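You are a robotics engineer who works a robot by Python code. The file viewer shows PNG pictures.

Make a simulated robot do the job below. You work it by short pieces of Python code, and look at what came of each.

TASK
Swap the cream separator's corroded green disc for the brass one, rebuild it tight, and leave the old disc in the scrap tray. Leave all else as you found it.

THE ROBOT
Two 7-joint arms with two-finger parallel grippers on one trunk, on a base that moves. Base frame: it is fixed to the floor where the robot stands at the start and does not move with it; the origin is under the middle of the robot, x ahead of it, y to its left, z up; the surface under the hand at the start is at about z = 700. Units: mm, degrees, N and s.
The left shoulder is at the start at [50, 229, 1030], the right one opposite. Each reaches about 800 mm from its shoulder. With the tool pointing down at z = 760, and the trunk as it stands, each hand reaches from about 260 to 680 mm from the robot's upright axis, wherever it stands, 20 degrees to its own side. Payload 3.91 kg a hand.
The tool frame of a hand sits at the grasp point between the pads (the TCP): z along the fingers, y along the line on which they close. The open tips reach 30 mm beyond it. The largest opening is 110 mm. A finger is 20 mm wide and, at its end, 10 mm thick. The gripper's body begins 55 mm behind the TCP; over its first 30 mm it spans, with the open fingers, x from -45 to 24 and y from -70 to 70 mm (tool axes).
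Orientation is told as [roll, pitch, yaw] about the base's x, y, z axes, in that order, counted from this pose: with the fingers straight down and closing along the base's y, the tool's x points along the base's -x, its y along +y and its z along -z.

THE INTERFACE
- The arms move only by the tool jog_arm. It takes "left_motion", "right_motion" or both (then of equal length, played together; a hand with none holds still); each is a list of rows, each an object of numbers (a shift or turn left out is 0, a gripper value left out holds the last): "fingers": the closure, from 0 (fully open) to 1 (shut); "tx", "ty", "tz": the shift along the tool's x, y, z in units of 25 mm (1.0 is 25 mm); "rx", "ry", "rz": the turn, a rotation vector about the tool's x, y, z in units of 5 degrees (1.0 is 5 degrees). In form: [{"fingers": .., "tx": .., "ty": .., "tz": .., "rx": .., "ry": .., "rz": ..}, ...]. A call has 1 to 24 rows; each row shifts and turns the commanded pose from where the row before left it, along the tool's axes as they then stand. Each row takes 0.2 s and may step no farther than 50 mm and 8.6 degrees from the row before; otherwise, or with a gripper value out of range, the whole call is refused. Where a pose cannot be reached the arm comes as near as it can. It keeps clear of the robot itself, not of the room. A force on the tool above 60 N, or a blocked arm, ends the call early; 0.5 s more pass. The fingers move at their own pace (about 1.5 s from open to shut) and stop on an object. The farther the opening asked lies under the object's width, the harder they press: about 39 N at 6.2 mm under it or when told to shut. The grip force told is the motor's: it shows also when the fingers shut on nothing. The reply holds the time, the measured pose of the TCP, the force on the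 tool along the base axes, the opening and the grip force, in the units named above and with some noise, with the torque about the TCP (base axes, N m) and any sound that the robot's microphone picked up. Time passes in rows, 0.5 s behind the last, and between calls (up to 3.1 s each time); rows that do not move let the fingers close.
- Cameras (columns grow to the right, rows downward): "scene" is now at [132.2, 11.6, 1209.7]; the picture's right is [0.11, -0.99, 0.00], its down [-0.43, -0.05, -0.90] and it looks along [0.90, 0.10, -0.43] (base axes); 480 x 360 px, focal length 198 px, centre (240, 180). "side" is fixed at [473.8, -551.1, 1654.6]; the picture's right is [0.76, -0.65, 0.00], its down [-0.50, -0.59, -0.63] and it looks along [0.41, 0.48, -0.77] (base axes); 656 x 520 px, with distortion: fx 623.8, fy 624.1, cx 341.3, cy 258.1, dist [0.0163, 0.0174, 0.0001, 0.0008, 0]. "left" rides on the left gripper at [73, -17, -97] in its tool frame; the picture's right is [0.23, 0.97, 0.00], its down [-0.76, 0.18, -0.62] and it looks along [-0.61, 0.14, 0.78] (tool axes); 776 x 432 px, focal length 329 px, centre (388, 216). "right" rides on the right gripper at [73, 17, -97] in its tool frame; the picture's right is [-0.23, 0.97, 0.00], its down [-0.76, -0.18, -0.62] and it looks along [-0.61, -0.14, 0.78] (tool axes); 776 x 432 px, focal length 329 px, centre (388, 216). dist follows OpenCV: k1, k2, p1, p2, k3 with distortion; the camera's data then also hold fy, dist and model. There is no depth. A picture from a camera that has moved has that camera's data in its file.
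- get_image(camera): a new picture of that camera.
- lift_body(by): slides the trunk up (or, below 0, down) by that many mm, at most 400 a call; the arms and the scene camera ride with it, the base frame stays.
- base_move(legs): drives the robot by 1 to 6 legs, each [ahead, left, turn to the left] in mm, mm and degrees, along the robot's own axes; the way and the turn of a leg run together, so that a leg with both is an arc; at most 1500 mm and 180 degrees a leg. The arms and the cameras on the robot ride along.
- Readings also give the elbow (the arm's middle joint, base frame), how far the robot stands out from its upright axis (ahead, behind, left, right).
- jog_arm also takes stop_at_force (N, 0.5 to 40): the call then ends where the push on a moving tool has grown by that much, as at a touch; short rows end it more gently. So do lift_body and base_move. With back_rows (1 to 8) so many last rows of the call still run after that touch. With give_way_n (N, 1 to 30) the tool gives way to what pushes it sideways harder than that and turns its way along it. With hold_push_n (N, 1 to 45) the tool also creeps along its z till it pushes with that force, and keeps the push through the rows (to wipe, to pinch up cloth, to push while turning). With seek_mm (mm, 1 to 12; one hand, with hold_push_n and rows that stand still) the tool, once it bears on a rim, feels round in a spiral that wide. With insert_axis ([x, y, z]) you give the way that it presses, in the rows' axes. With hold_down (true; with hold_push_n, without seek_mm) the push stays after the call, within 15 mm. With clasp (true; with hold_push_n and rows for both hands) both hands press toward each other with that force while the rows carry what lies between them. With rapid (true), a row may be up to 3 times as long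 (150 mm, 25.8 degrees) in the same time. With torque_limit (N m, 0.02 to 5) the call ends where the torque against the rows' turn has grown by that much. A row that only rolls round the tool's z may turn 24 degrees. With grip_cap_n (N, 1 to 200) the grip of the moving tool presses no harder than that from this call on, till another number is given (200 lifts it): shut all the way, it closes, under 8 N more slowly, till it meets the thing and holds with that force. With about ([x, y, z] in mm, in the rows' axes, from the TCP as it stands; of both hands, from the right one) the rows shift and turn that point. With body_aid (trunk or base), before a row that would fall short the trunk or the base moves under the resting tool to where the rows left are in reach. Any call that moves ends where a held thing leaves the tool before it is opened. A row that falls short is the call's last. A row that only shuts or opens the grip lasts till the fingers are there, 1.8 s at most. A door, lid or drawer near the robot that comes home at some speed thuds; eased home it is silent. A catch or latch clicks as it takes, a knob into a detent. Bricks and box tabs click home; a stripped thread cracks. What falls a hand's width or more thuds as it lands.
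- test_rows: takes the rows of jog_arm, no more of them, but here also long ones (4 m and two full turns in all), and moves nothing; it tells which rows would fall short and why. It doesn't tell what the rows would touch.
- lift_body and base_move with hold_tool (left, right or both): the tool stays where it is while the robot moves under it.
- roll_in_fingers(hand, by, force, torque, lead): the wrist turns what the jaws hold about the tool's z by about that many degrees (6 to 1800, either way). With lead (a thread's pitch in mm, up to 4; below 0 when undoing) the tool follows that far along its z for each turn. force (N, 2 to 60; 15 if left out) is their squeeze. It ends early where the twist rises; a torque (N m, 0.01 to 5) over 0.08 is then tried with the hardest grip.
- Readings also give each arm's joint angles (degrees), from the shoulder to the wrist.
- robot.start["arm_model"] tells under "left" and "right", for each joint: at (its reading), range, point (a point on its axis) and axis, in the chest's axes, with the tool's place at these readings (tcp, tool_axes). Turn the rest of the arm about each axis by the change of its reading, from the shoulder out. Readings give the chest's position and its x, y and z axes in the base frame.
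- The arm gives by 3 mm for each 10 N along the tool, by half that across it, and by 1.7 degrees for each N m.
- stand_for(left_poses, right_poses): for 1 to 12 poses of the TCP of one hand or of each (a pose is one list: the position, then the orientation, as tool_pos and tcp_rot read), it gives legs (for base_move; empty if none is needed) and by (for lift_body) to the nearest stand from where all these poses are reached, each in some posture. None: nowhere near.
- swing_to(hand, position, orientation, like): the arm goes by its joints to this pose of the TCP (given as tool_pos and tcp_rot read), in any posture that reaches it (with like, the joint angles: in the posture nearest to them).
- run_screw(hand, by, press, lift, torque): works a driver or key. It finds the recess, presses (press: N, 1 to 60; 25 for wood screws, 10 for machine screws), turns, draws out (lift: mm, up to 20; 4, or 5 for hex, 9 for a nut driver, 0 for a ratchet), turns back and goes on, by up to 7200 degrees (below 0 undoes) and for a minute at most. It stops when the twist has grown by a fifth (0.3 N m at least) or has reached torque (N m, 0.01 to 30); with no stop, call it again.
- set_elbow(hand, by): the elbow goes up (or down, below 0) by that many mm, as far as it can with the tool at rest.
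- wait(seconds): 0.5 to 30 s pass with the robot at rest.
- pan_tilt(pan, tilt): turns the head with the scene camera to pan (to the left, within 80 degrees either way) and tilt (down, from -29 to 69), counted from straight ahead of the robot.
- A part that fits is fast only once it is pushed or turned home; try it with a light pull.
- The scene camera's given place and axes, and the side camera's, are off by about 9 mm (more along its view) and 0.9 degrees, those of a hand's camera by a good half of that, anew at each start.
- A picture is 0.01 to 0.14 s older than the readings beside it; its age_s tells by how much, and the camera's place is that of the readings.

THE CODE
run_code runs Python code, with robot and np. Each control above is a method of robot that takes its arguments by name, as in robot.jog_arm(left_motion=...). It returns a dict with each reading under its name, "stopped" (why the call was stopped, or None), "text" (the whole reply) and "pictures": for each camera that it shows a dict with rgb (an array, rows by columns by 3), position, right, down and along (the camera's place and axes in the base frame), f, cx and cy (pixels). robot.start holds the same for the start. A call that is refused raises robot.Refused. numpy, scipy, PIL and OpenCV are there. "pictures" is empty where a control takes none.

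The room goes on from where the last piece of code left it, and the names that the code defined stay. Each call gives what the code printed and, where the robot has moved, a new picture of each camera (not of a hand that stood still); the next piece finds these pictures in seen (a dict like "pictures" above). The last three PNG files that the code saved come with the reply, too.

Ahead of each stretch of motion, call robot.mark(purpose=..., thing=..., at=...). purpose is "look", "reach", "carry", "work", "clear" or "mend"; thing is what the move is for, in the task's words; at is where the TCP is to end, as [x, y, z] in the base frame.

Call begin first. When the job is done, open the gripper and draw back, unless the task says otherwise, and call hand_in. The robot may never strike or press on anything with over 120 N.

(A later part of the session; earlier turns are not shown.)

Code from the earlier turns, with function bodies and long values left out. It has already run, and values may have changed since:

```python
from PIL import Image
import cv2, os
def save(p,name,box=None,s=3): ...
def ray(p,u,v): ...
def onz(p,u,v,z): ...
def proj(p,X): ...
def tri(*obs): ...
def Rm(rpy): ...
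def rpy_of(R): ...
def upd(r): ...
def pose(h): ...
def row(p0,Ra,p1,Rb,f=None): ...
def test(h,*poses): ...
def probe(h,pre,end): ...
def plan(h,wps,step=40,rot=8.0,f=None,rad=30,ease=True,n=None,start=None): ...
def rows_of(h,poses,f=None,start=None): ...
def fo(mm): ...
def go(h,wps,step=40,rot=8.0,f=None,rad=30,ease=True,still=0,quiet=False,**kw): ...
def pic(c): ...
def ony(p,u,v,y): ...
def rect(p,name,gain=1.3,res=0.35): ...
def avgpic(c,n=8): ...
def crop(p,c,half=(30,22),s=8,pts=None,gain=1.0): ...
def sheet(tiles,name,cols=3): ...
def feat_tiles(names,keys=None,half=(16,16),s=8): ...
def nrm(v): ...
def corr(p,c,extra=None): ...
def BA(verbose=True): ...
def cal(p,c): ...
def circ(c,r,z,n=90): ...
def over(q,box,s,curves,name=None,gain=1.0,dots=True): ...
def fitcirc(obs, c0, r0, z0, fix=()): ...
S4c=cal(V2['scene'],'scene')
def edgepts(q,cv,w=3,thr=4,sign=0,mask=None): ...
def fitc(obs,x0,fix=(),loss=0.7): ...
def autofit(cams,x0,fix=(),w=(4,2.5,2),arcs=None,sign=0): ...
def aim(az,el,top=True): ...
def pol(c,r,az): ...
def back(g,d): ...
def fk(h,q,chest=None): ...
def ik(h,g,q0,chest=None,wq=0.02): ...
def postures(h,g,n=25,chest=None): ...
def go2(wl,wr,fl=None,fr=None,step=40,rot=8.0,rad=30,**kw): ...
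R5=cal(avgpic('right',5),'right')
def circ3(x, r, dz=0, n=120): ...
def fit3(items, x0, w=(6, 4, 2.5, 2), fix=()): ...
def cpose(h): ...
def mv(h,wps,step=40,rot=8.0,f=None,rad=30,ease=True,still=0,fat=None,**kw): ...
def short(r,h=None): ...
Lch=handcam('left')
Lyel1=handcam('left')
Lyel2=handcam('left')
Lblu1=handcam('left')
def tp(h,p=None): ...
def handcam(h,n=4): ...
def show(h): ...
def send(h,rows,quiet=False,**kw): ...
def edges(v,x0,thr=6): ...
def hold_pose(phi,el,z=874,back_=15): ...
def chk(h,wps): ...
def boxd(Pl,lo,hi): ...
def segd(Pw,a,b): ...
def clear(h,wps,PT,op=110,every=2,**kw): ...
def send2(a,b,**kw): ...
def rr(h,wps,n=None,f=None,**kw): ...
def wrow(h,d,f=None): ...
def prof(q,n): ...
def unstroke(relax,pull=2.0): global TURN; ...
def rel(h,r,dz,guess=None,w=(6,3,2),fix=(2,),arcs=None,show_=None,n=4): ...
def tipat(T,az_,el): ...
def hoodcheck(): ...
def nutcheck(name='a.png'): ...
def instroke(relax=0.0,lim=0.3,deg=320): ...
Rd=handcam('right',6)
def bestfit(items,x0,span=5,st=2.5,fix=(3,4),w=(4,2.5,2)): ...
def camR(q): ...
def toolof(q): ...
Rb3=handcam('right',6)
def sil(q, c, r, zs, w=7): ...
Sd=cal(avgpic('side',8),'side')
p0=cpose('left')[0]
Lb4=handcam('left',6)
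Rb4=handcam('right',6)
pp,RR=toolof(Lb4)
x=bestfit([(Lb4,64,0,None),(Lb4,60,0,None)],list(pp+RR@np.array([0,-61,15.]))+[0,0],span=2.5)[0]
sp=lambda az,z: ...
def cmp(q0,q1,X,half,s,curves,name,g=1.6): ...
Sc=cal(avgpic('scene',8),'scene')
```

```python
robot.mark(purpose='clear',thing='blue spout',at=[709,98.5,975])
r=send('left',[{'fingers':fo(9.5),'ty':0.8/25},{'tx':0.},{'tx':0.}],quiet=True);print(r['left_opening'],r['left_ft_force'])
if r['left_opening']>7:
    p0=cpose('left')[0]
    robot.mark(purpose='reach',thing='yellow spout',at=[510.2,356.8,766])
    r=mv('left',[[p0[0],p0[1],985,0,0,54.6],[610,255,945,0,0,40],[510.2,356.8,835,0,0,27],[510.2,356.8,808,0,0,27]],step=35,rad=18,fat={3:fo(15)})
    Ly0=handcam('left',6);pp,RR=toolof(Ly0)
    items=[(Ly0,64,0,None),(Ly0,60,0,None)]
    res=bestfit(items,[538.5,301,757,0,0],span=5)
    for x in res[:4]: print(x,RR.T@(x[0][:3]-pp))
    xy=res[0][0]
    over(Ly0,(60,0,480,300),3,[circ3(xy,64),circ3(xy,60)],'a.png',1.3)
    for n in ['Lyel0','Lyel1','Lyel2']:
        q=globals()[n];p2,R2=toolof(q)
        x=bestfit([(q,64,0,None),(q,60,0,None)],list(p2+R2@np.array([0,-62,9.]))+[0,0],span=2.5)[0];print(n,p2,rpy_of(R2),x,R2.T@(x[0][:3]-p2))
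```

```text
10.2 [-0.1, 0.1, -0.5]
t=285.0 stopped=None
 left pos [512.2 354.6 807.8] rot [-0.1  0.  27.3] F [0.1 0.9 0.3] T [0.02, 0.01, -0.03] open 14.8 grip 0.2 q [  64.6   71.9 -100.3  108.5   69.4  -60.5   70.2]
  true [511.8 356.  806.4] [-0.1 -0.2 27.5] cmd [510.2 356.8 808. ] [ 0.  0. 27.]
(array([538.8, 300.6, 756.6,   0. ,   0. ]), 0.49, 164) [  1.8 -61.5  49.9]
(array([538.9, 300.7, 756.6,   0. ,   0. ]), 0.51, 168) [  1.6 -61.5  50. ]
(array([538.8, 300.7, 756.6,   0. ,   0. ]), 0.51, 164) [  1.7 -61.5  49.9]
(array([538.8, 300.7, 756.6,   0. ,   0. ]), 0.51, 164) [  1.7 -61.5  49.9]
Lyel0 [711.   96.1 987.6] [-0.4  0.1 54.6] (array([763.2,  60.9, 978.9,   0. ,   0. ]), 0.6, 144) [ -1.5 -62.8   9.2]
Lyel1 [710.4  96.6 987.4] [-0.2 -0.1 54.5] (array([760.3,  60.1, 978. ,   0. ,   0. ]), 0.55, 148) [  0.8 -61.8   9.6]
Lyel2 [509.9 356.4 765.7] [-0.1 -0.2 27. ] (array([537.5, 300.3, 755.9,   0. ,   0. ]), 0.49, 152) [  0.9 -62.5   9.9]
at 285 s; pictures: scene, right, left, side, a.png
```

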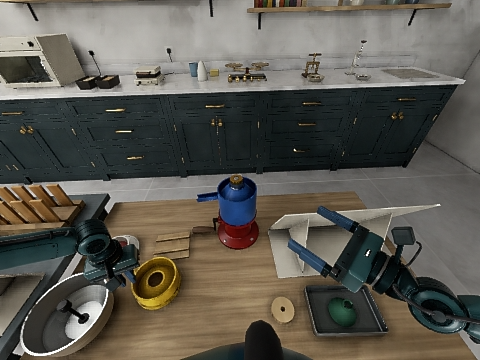

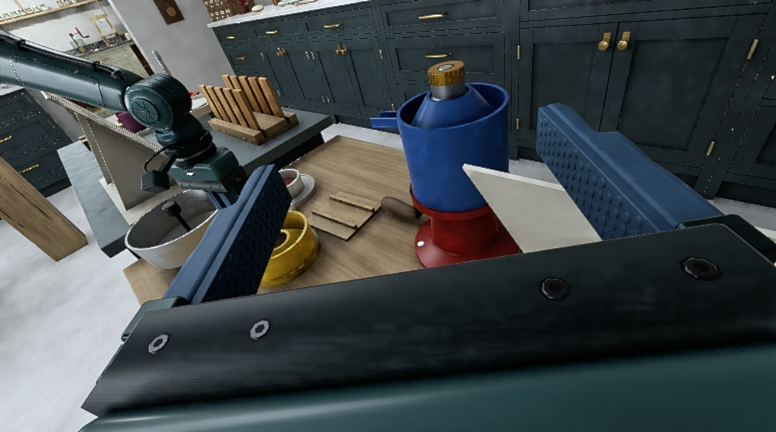

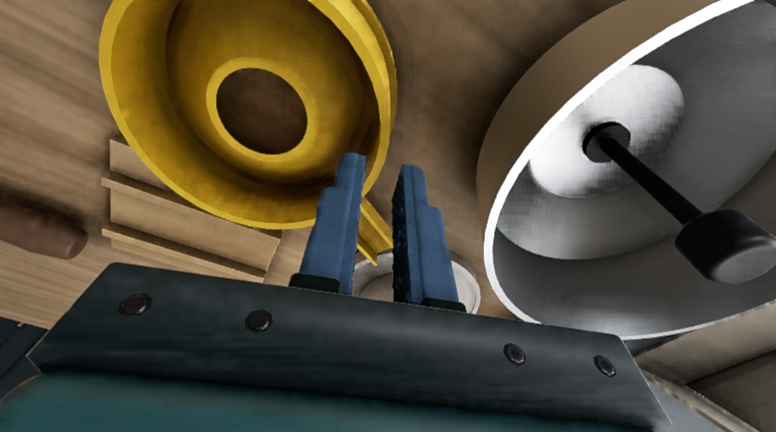

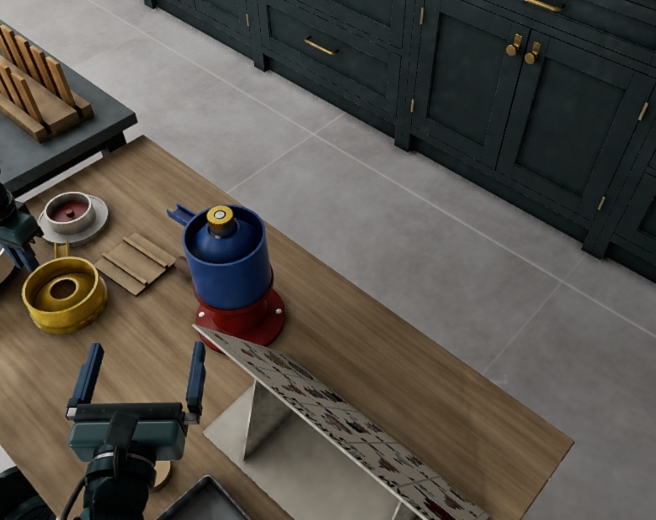

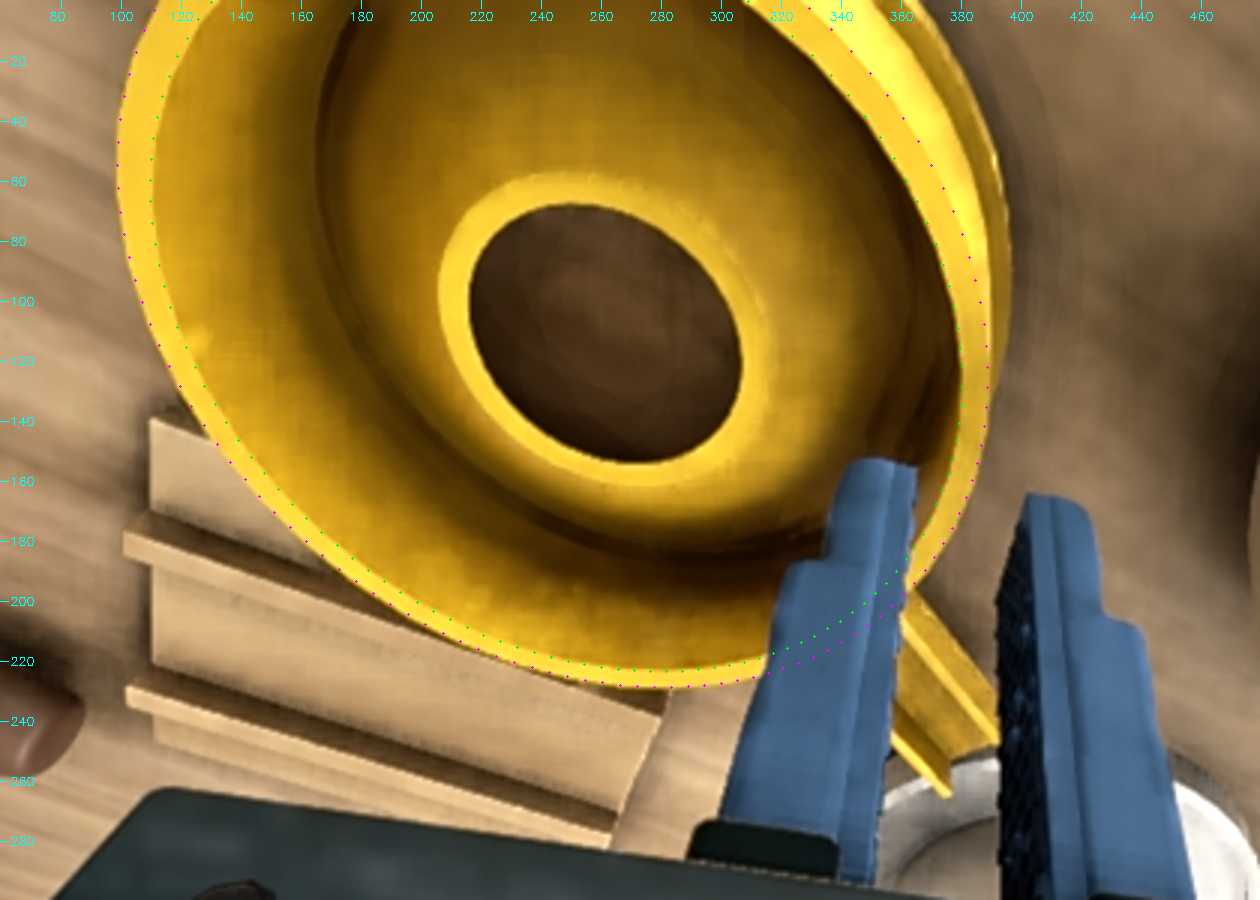

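```python
p0=cpose('left')[0]
r=mv('left',[[p0[0]-.6,p0[1]+.2,p0[2]-40.8,0,0,27]],step=8,ease=False,stop_at_force=6)
if not r['stopped']:
    r=send('left',[{'fingers':1.0},{'tx':0.},{'tx':0.},{'tx':0.}])
    Ly1=handcam('left',6);pp,RR=toolof(Ly1)
    x=bestfit([(Ly1,64,0,None),(Ly1,60,0,None)],list(pp+RR@np.array([0,-62,9.]))+[0,0],span=2.5)[0];print(x,RR.T@(x[0][:3]-pp))
    sheet([Lyel2['rgb'],Ly1['rgb']],'a.png',1)
    chk('left',[[515,350,900,0,0,30],[600,230,1070,0,0,45],[711.5,97.5,1075,0,0,54.5],[711.5,97.5,988,0,0,54.5]])
```

```text
t=287.1 stopped=None
 left pos [510.4 356.5 768.2] rot [ 0.   0.  27.3] F [-0.4  0.2 -0.7] T [-0.01, 0.01, 0.01] open 14.8 grip 0.0 q [  60.3   68.3 -101.4  103.1   67.1  -55.5   70.5]
  true [511.7 356.9 767.7] [-0.1 -0.1 27.3] cmd [509.6 357.  767.2] [ 0.  0. 27.]
t=288.3 stopped=None
 left pos [510.4 356.5 768.2] rot [ 0.1 -0.1 26.7] F [-0.4 -0.5 -0.1] T [0.01, 0.01, 0.01] open 4.3 grip 38.8 q [  60.3   68.3 -101.4  103.1   67.1  -55.5   70. ]
  true [511.3 357.6 769.5] [-0.1 -0.1 26.9] cmd [509.6 357.  767.2] [ 0.  0. 27.]
(array([538.7, 302.2, 758. ,   0. ,   0. ]), 0.51, 143) [  0.7 -61.8  11.6]
every row is in reach
at 288 s; pictures: scene, right, left, side, a.png
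```

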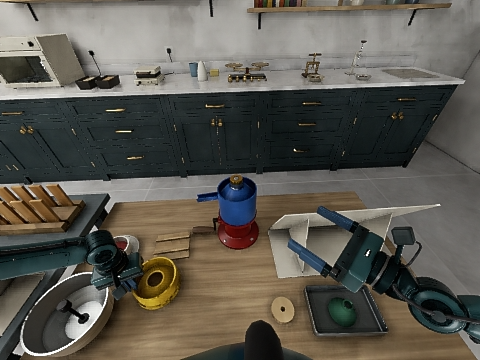

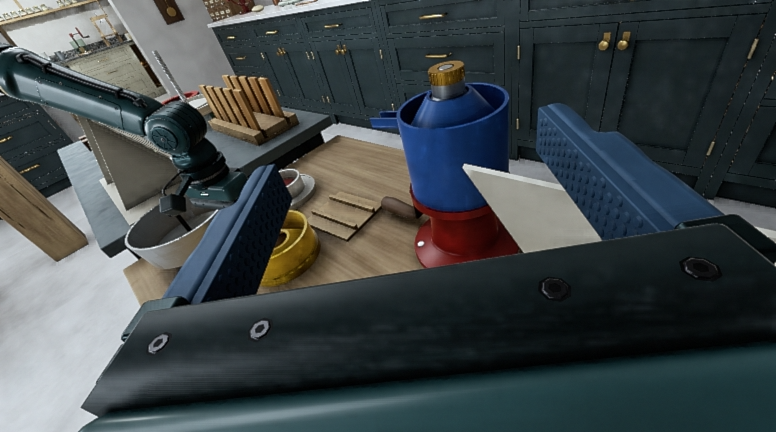

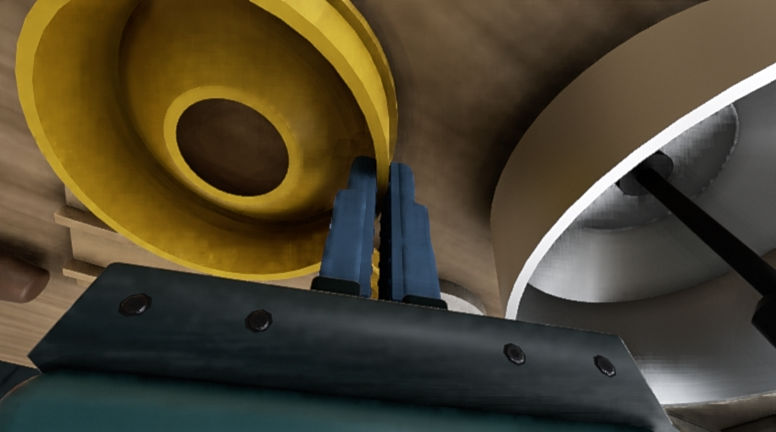

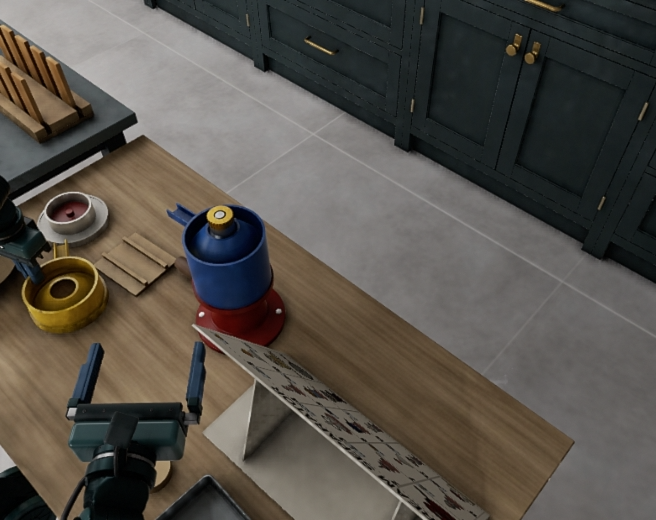

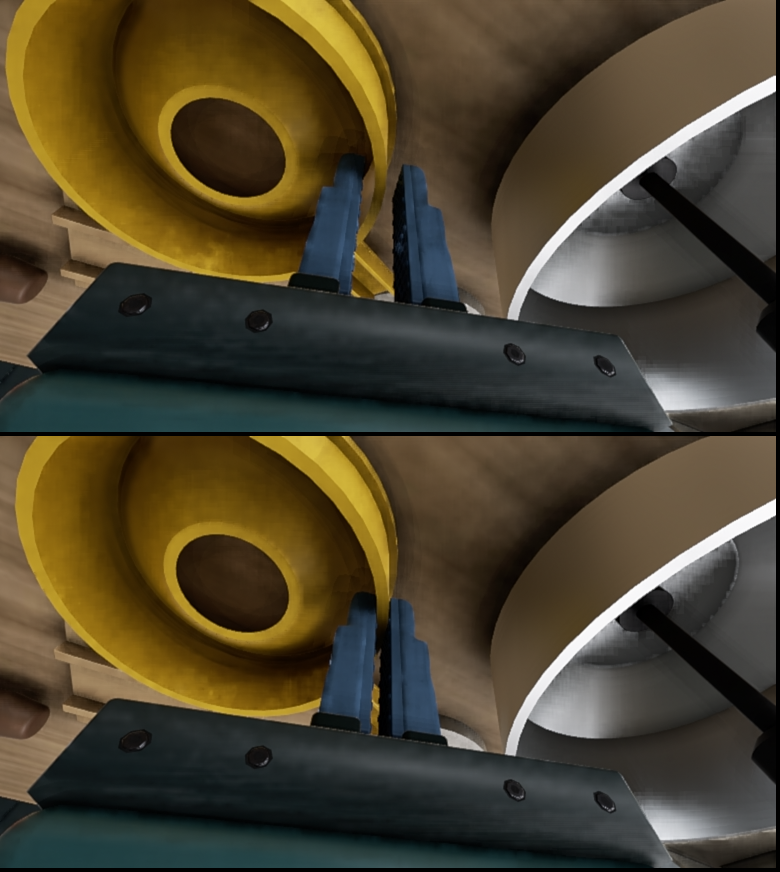

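```python
robot.mark(purpose='carry',thing='yellow spout',at=[711.8,97.4,990])
r=mv('left',[[511,355,860,0,0,27],[610,215,1072,-.4,0,46],[711.8,97.4,1076,-.5,0,54.5],[711.8,97.4,1024,-.5,0,54.5]],step=32,rad=28)
Ly2=handcam('left',6);Ry2=handcam('right',6);pp,RR=toolof(Ly2)
x=bestfit([(Ly2,64,0,None),(Ly2,60,0,None)],list(pp+RR@np.array([0,-61.5,11.]))+[0,0],span=2.5,fix=())[0];print(x,RR.T@(x[0][:3]-pp))
xy=x[0]
hl=autofit([Ly0],[538.8,300.7,21.5,738],fix=(0,1),w=(8,5,3,2));print('hole',hl)
over(Ly2,(0,0,420,300),3,[circ3(xy,64),circ3(xy,60),circ3(xy,hl[0][2],hl[0][3]-756.6),circ([762.5,61.8],19,974),circ([762.5,61.8],7.5,974)],'a.png',1.3)
over(Ry2,(320,0,560,220),4.5,[circ3(xy,64),circ3(xy,69,-57.5),circ([762.5,61.8],64,930)],'b.png',1.4)
sil(Ry2,[762.5,61.8],64,[850,870,890,910,980,990,1000]);sil(Ry2,[762.5,61.8],69,[960,963]);
```

```text
t=292.5 stopped=None
 left pos [ 714.7   99.  1023.6] rot [-0.5 -0.2 54.3] F [ 0.   0.1 -1. ] T [0.01, 0.09, 0.01] open 4.3 grip 39.4 q [ 89.5  20.  -87.2  70.1  88.4 -91.9 104.4]
  true [ 716.1   98.1 1023.7] [-0.5 -0.1 54.3] cmd [ 711.8   97.4 1024. ] [-0.5  0.  54.5]
(array([ 766.1,   62.3, 1012.2,   -1.1,   -0.5]), 0.53, 163) [ -0.1 -61.4  12. ]
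hole (array([538.8, 300.7,  22.3, 742.9]), 0.25, 120)
view az 45 [(850, -2.0, 64.2), (870, -1.3, 63.7), (890, -1.2, 64.0), (910, -1.0, 64.3), (980, -3.6, 65.2), (990, -3.4, 65.0), (1000, -3.6, 64.8)]
view az 45 [(960, -3.9, 69.5), (963, -3.9, 69.5)]
at 293 s; pictures: scene, left, side, a.png, b.png
```

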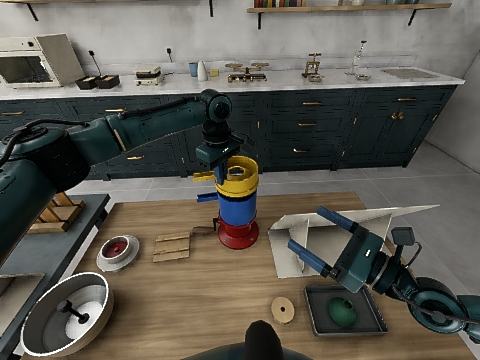

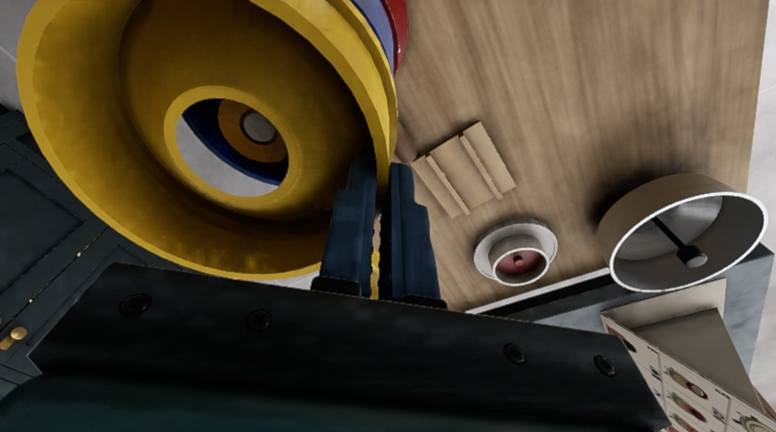

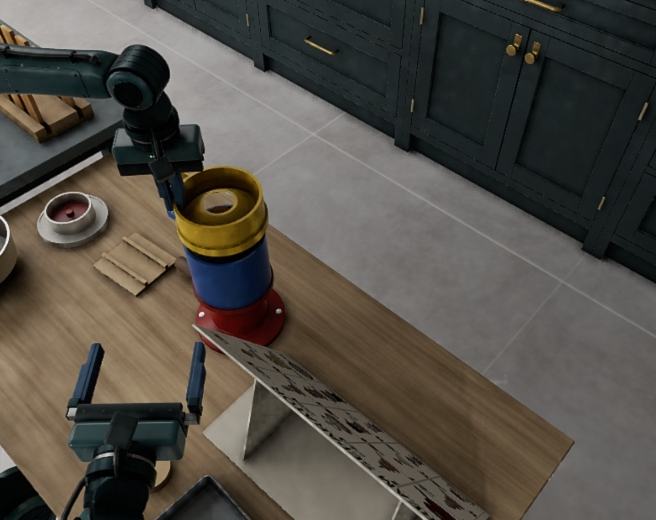

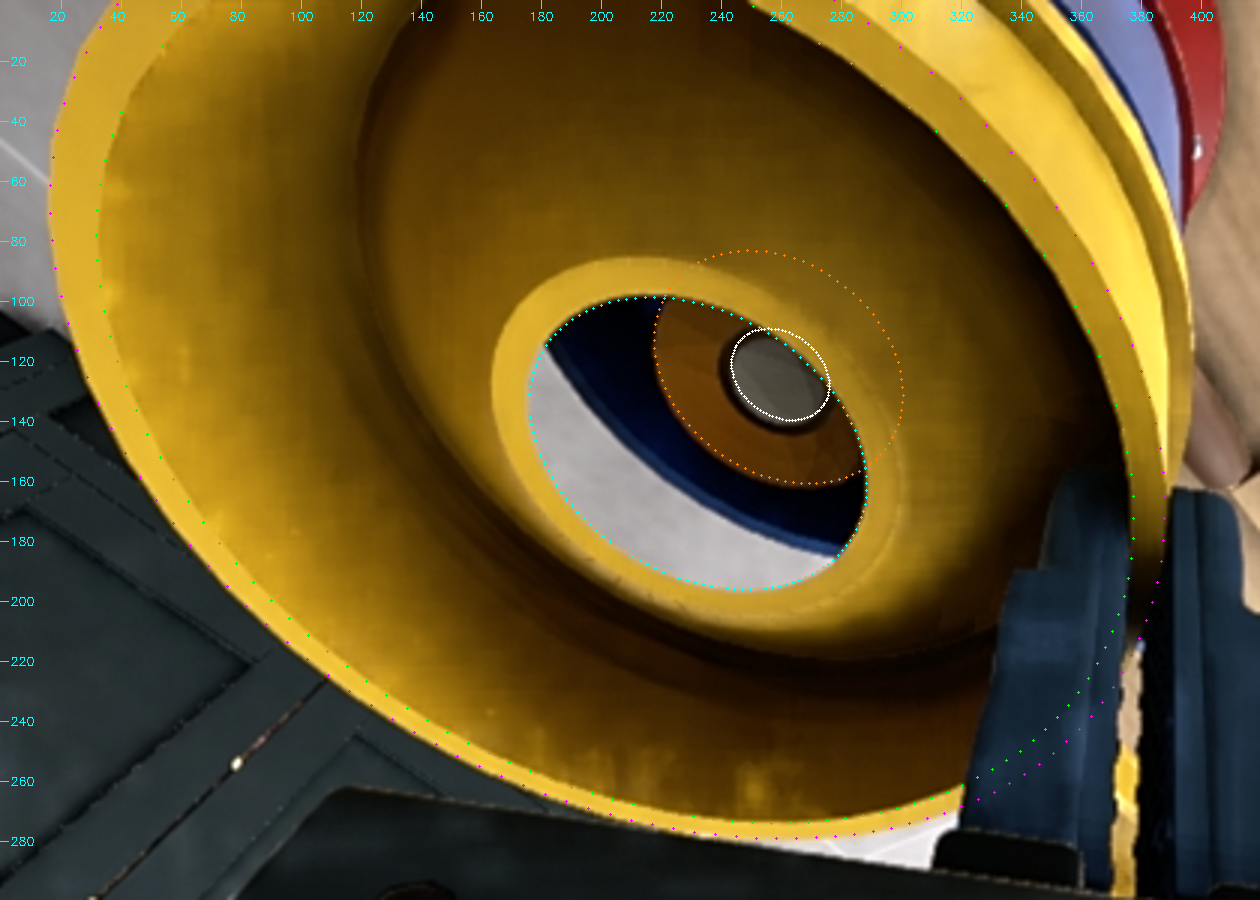

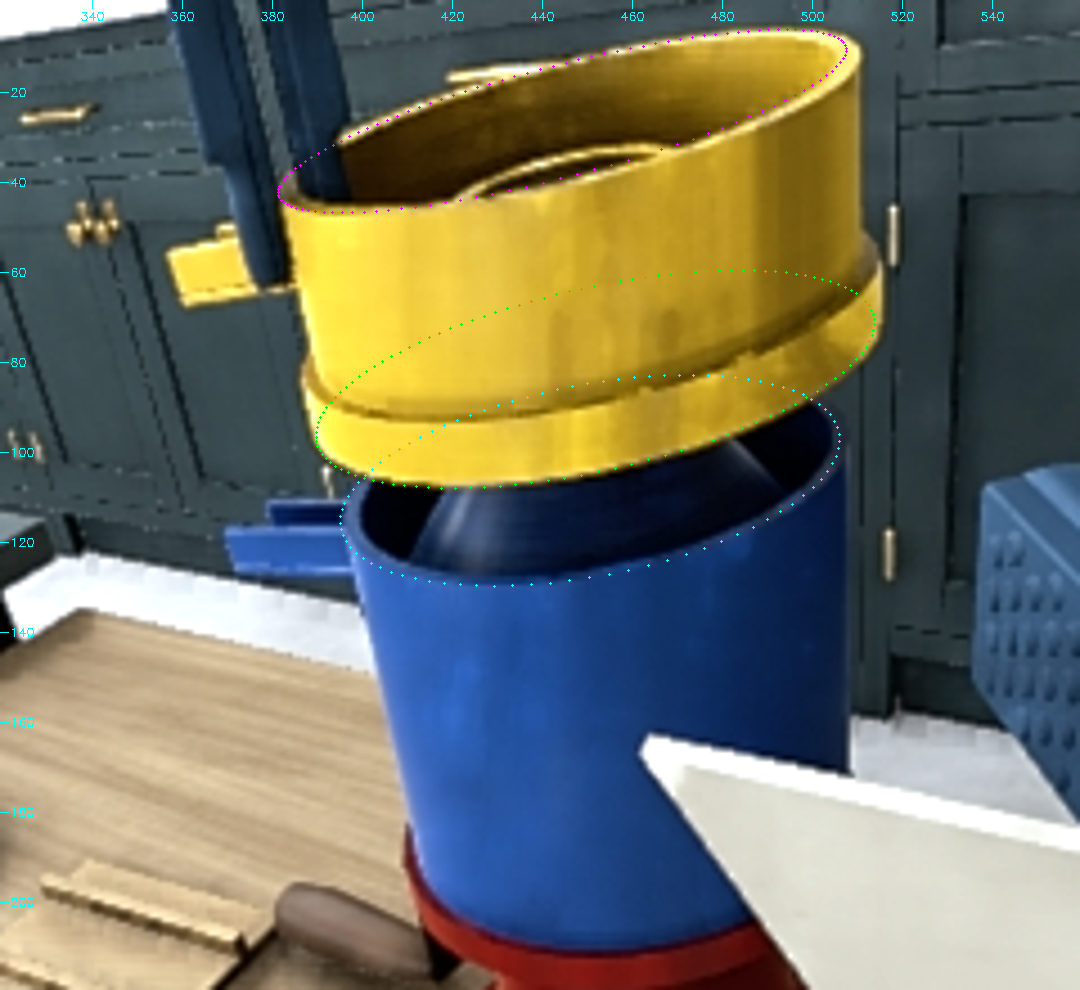

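```python
p0=cpose('left')[0]
r=mv('left',[[p0[0]-3.2,p0[1]-.4,1009,-.4,0,54.6]],step=5,ease=False,stop_at_force=4)
Ly3=handcam('left',6);Ry3=handcam('right',6);pp,RR=toolof(Ly3)
x=bestfit([(Ly3,64,0,None),(Ly3,60,0,None),(Ly3,22.3,-13.7,None)],list(pp+RR@np.array([0,-61.4,12.]))+[-1,-.5],span=0,fix=())[0];print(x,RR.T@(x[0][:3]-pp))
xy=x[0];print('hole c',circ3(xy,22.3,-13.7).mean(0))
nt=autofit([Ly3],[762.5,61.8,8.7,974],fix=(3,),w=(4,3,2));print('nut bore',nt)
nt2=autofit([Ly3],[762.5,61.8,19,974],fix=(3,2),w=(4,3,2),arcs=[(-70,60)]);print('nut',nt2)
over(Ly3,(140,60,320,240),5.5,[circ3(xy,22.3,-13.7),circ(nt[0][:2],nt[0][2],974),circ(nt2[0][:2],19,974)],'a.png',1.3)
sil(Ry3,[762.5,61.8],64,[850,870,890,910,970,980,990]);sil(Ry3,[762.5,61.8],69,[945,948]);
```

```text
t=293.7 stopped=None
 left pos [ 713.    97.6 1009.5] rot [-0.3 -0.1 54.9] F [-0.4 -1.2 -1.5] T [0.04, 0.06, 0.02] open 4.2 grip 38.9 q [ 88.   20.2 -87.6  70.8  87.5 -90.7 105.4]
  true [ 713.3   96.4 1009.7] [-0.4 -0.1 54.9] cmd [ 708.6   97.  1009. ] [-0.4  0.  54.6]
(array([763.6,  60.8, 998.1,  -0.6,  -0.6]), 0.45, 283) [  0.2 -61.5  12. ]
hole c [763.8  60.7 984.4]
nut bore (array([763.2,  61.5,   8.2, 974. ]), 0.34, 92)
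nut (array([763.8,  62.4,  19. , 974. ]), 0.24, 44)
view az 45 [(850, -1.8, 64.1), (870, -1.3, 63.6), (890, -3.6, 66.3), (910, -1.4, 64.6), (970, -2.6, 65.7), (980, -2.6, 65.7), (990, -2.8, 65.4)]
view az 45 [(945, -2.6, 69.9), (948, -2.6, 69.9)]
at 294 s; pictures: scene, right, left, side, a.png
```

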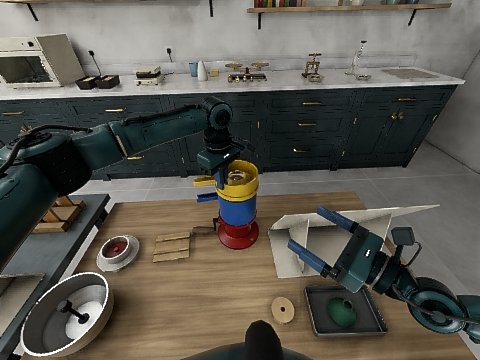

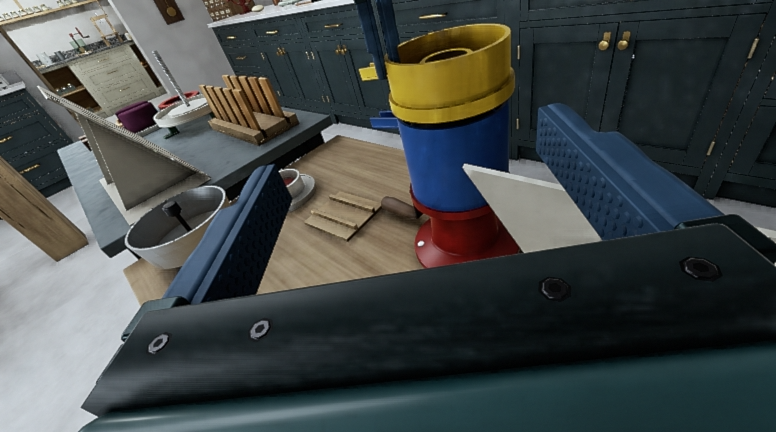

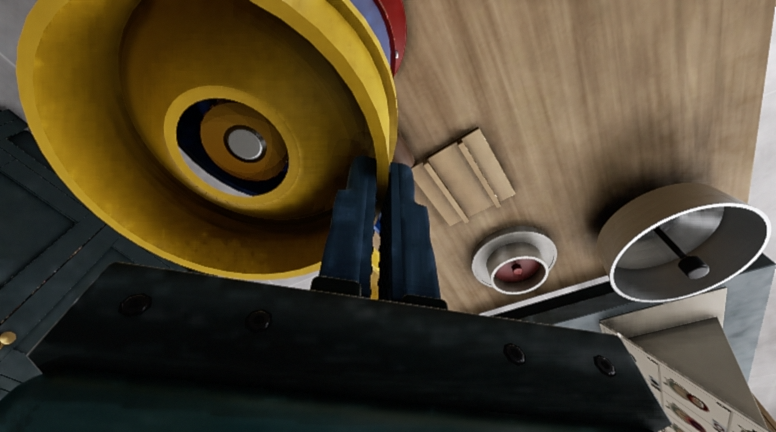

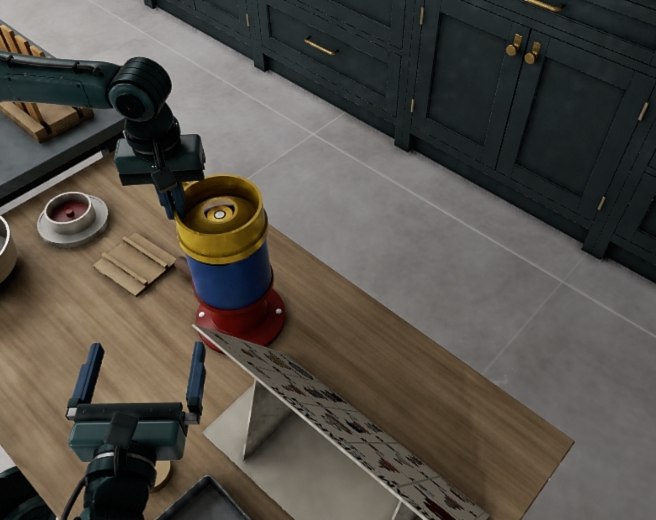

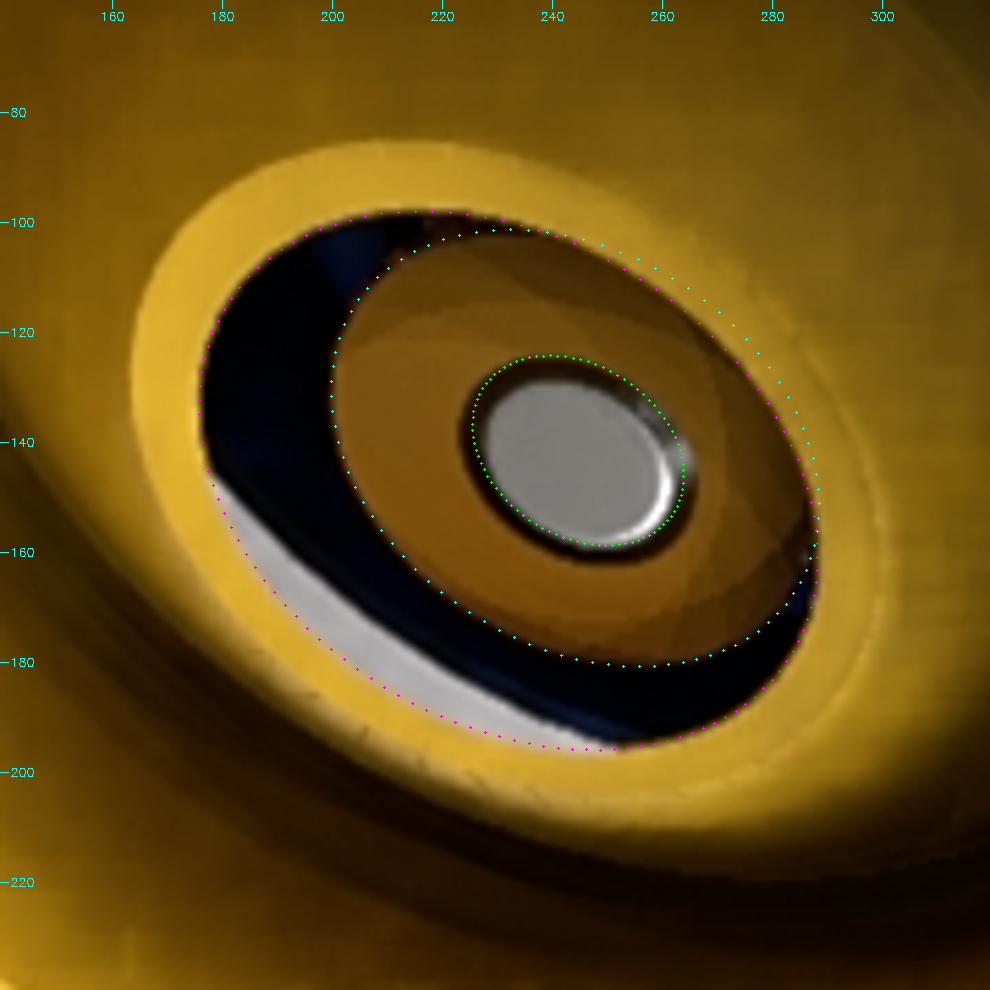

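```python
p0=cpose('left')[0]
r=mv('left',[[p0[0]-.5,p0[1]+1.3,1005,-.3,0,54.5],[p0[0]-.5,p0[1]+1.3,983,-.2,0,54.5]],step=4,rad=2,ease=False,stop_at_force=5)
Ly4=handcam('left',6);Ry4=handcam('right',6);pp,RR=toolof(Ly4)
x=bestfit([(Ly4,64,0,None),(Ly4,60,0,None)],list(pp+RR@np.array([0,-61.4,12.]))+[0,0],span=0,fix=())[0];print(x,RR.T@(x[0][:3]-pp))
sheet([Lyel1['rgb'],Ly4['rgb']],'a.png',1)
cmp(R5,Ry4,[755,90,930],(90,90),3.5,[circ([762.5,61.8],69,921),sp(99.7,950)],'b.png',1.3)
```

```text
t=295.7 stopped=stopped in row 7 (left hand): the force on the tool changed by as much as was asked; the commanded pose now lies on the row's line, as far along as the tool got
 left pos [709.8  98.5 990.9] rot [-0.4  0.  54.8] F [-0.1 -0.6  0.6] T [0.05, 0.04, -0.01] open 4.2 grip 38.9 q [ 86.1  20.7 -87.9  71.6  86.1 -89.2 105.8]
  true [709.   98.3 990.3] [-0.4 -0.1 54.8] cmd [709.   98.3 990.3] [-0.4 -0.1 54.8]
(array([759.3,  63. , 978.7,  -1. ,  -0.5]), 0.51, 165) [ -0.1 -61.4  12. ]
at 296 s; pictures: scene, left, side, a.png, b.png
```

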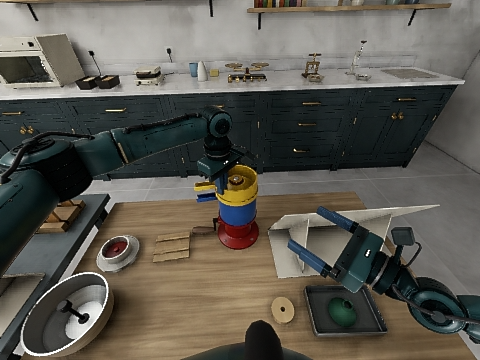

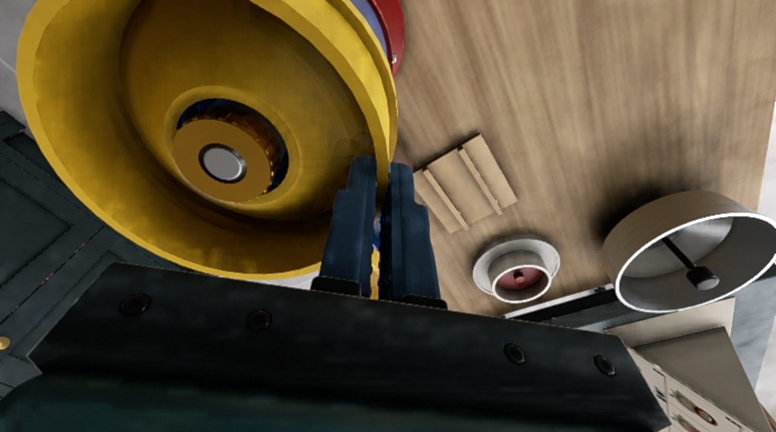

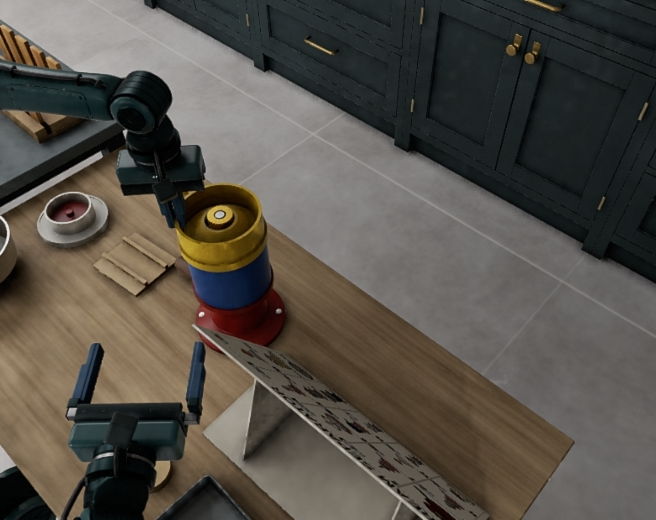

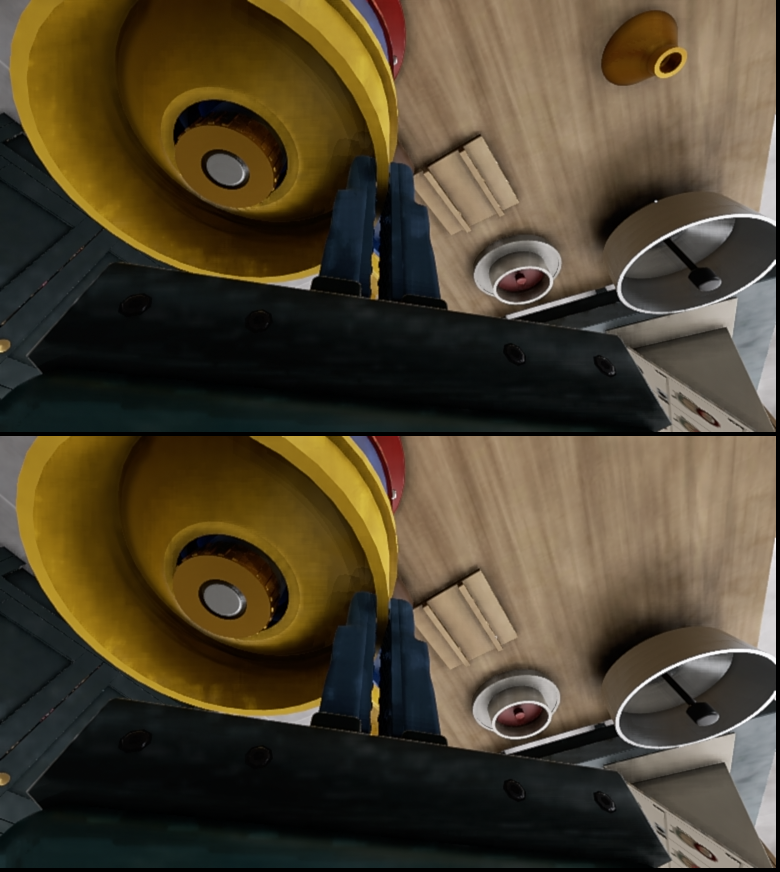

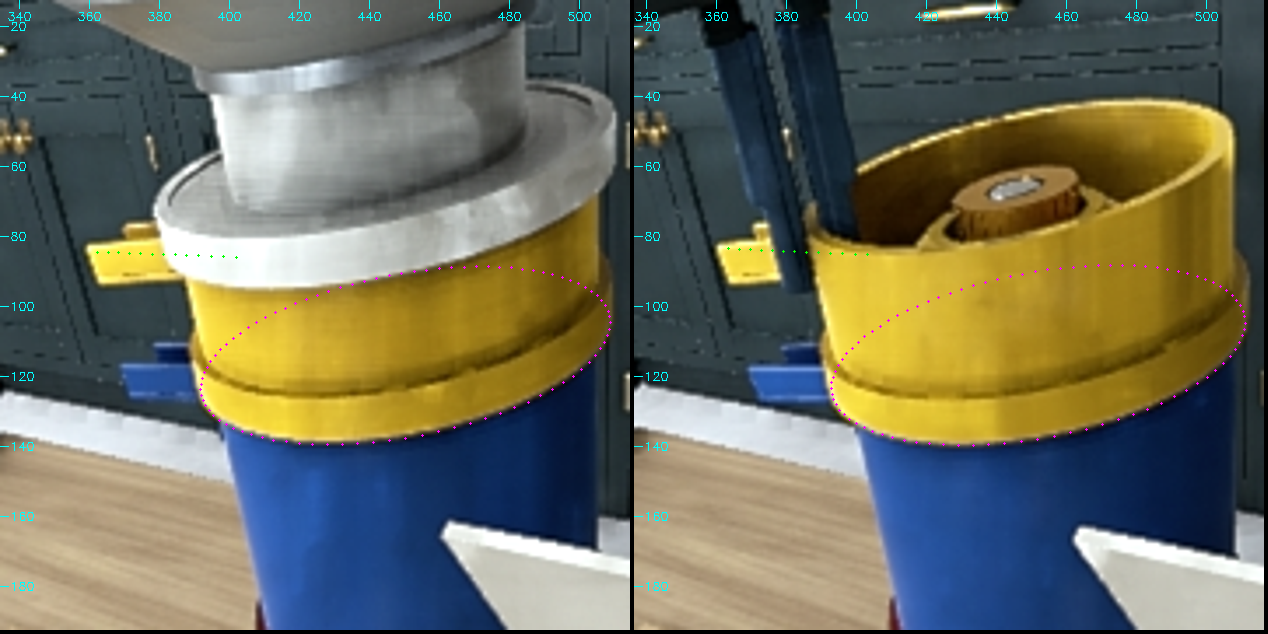

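```python
robot.mark(purpose='clear',thing='yellow spout',at=[709,98.3,1030])
r=send('left',[{'fingers':fo(13)},{'tx':0.},{'tx':0.}],quiet=True);print(r['left_opening'],r['left_ft_force'])
if r['left_opening']>9:
    p0=cpose('left')[0]
    robot.mark(purpose='reach',thing='float chamber',at=[638.5,488.1,750.3])
    r=mv('left',[[p0[0],p0[1],1034,0,0,54.6],[675,290,985,0,0,42],[638.5,488.1,830,0,0,29.8],[638.5,488.1,797,0,0,29.8]],step=35,rad=18,fat={3:fo(108)})
    Lc0=handcam('left',6);pp,RR=toolof(Lc0)
    items=[(Lc0,45,0,None),(Lc0,40.8,0,None)]
    res=bestfit(items,[638,488,746,0,0],span=5)
    for x in res[:4]: print(x,RR.T@(x[0][:3]-pp))
    xc=res[0][0]
    over(Lc0,(220,20,560,280),3.5,[circ3(xc,45),circ3(xc,40.8)],'a.png',1.0)
    p2,R2=toolof(Lch);print(p2,rpy_of(R2))
    Image.fromarray(Lch['rgb']).save('b.png')
```

```text
13.6 [0.4, -0.3, 0.1]
t=300.6 stopped=None
 left pos [640.  489.8 796.5] rot [ 0.3  0.2 29.5] F [-0.5 -0.6  1.5] T [-0.01, -0.03, 0.01] open 107.7 grip 0.1 q [ 63.5  57.2 -90.2  59.1  88.9 -63.7  31.8]
  true [640.1 488.7 796.1] [ 0.3  0.2 29.7] cmd [638.5 488.1 797. ] [ 0.   0.  29.8]
(array([636.3, 487.6, 746. ,   0. ,   0. ]), 0.22, 224) [ 3.6  0.7 50.2]
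(array([636.3, 487.6, 746. ,   0. ,   0. ]), 0.23, 224) [ 3.6  0.7 50.1]
(array([636.3, 487.6, 746. ,   0. ,   0. ]), 0.23, 224) [ 3.6  0.7 50.1]
(array([636.3, 487.6, 746. ,   0. ,   0. ]), 0.24, 225) [ 3.6  0.7 50.1]
[ 767.8   59.3 1060.1] [-0.3 -0.1  8. ]
at 301 s; pictures: scene, right, left, side, a.png, b.png
```

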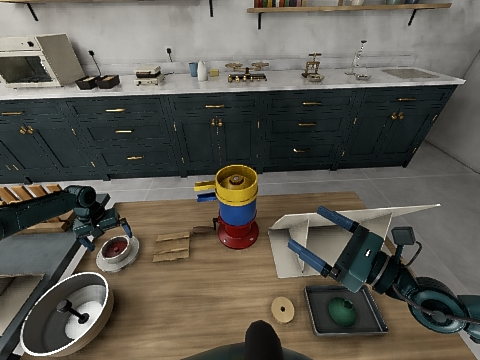

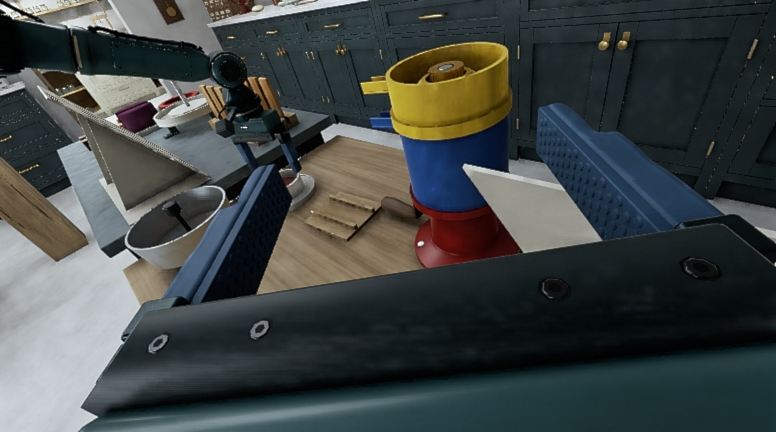

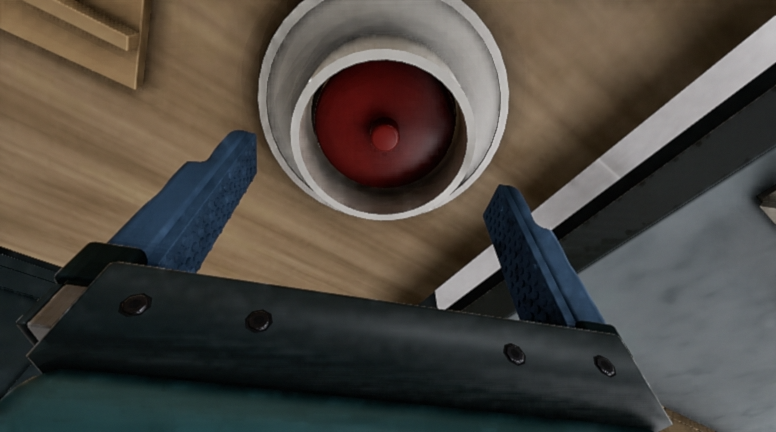

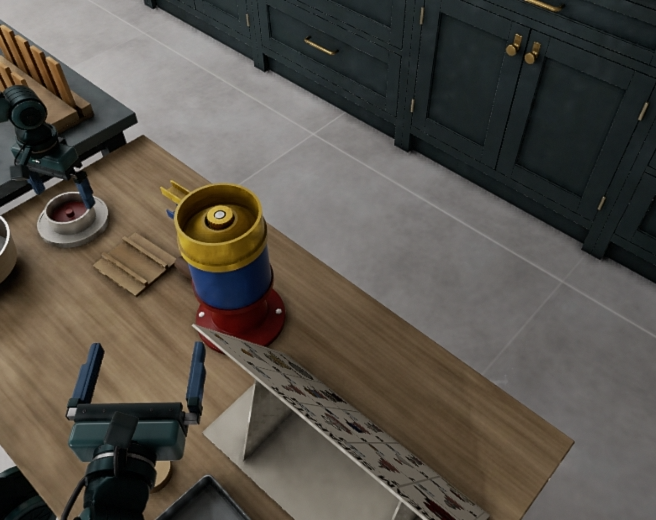

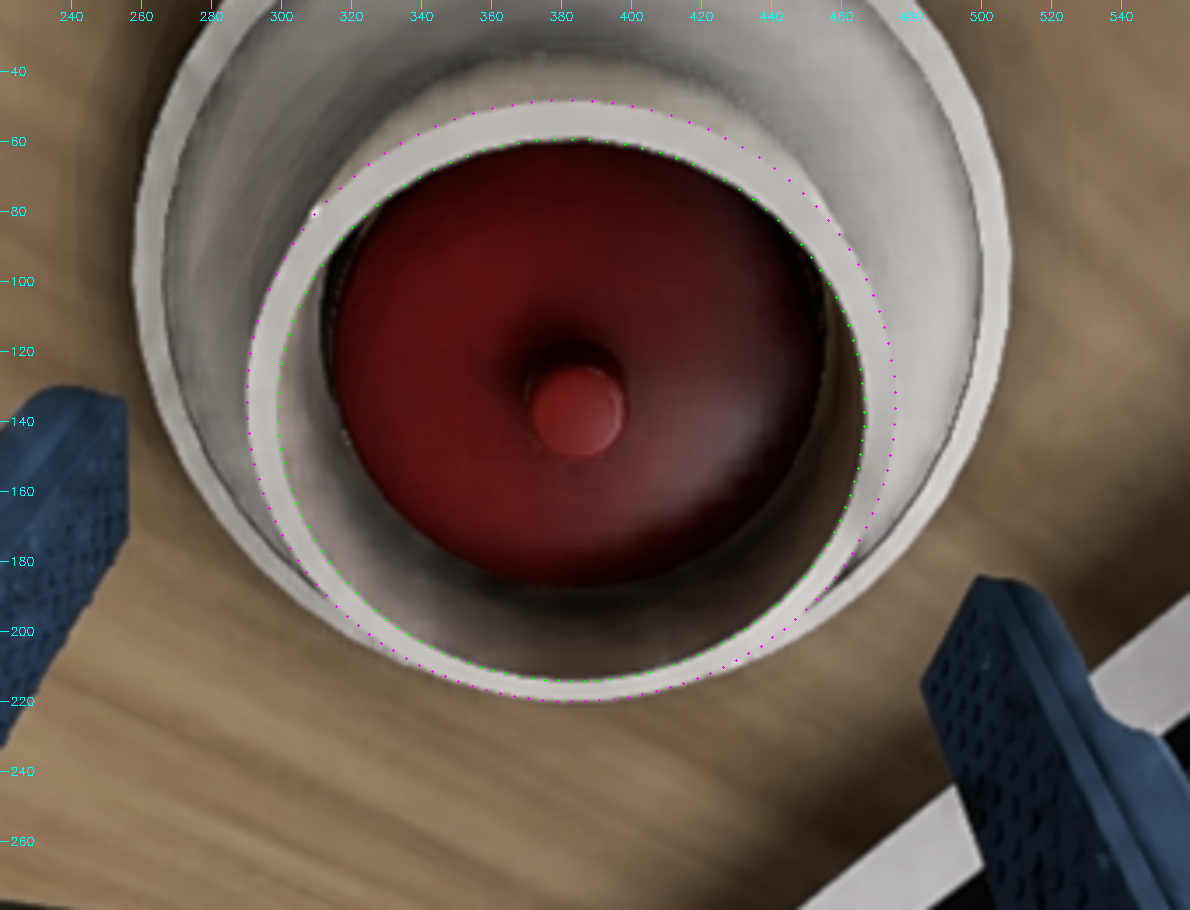

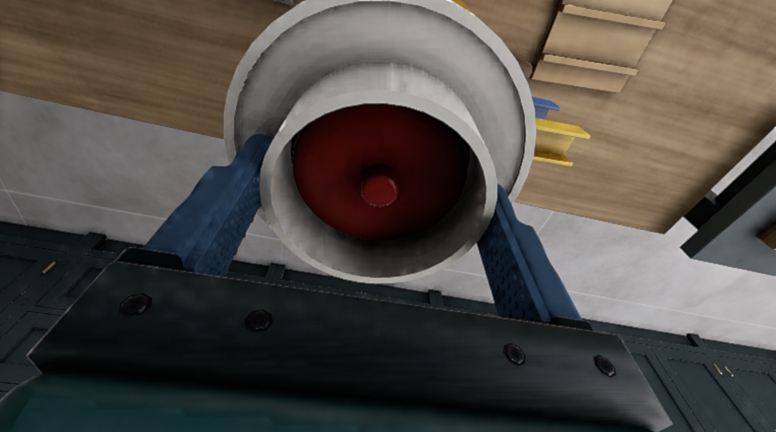

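```python
p0=cpose('left')[0]
r=mv('left',[[p0[0]-3,p0[1]-.8,780,0,0,29.8],[p0[0]-3,p0[1]-.8,750.3,0,0,29.8]],step=8,rad=5,ease=False,stop_at_force=6,fat={2:fo(102)})
if not r['stopped']:
    r=send('left',[{'fingers':1.0},{'tx':0.},{'tx':0.},{'tx':0.},{'tx':0.}],grip_cap_n=25)
    Lc1=handcam('left',6);pp,RR=toolof(Lc1)
    x=bestfit([(Lc1,45,0,None),(Lc1,40.8,0,None)],list(pp+RR@np.array([0,0,5.]))+[0,0],span=2.5)[0];print(x,RR.T@(x[0][:3]-pp))
    p2,R2=toolof(Lch)
    x=bestfit([(Lch,45,0,None),(Lch,40.8,0,None)],list(p2+R2@np.array([0,0,5.]))+[0,0],span=2.5)[0];print(x,R2.T@(x[0][:3]-p2))
    chk('left',[[636,480,850,0,0,29.8],[700,270,1070,0,0,18],[762.5,61.8,1075,0,0,8],[762.5,61.8,1021,0,0,8]])
```

```text
t=303.0 stopped=None
 left pos [638.2 487.9 751.8] rot [ 0.3  0.3 29.6] F [0.3 0.3 0.7] T [0.01, -0.02, 0.0] open 101.8 grip 0.2 q [ 58.5  52.3 -89.3  51.4  89.8 -59.4  28.7]
  true [638.1 487.8 751.9] [ 0.5  0.2 29.8] cmd [635.5 487.3 750.3] [ 0.   0.  29.8]
t=304.8 stopped=None
 left pos [638.1 487.8 751.7] rot [ 0.3  0.3 29.6] F [ 0.4  0.1 -0.4] T [0.04, 0.07, -0.01] open 91.7 grip 21.7 q [ 58.4  52.3 -89.3  51.4  89.8 -59.4  28.7]
  true [638.  487.7 751.8] [ 0.5  0.2 29.8] cmd [635.5 487.3 750.3] [ 0.   0.  29.8]
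(array([637.1, 487.7, 745.3,   0. ,   0. ]), 0.23, 222) [0.8 0.3 6.5]
(array([ 766.7,   59.3, 1055.4,    0. ,    0. ]), 0.35, 217) [1.2 0.1 4.7]
every row is in reach
at 305 s; pictures: scene, right, left, side
```

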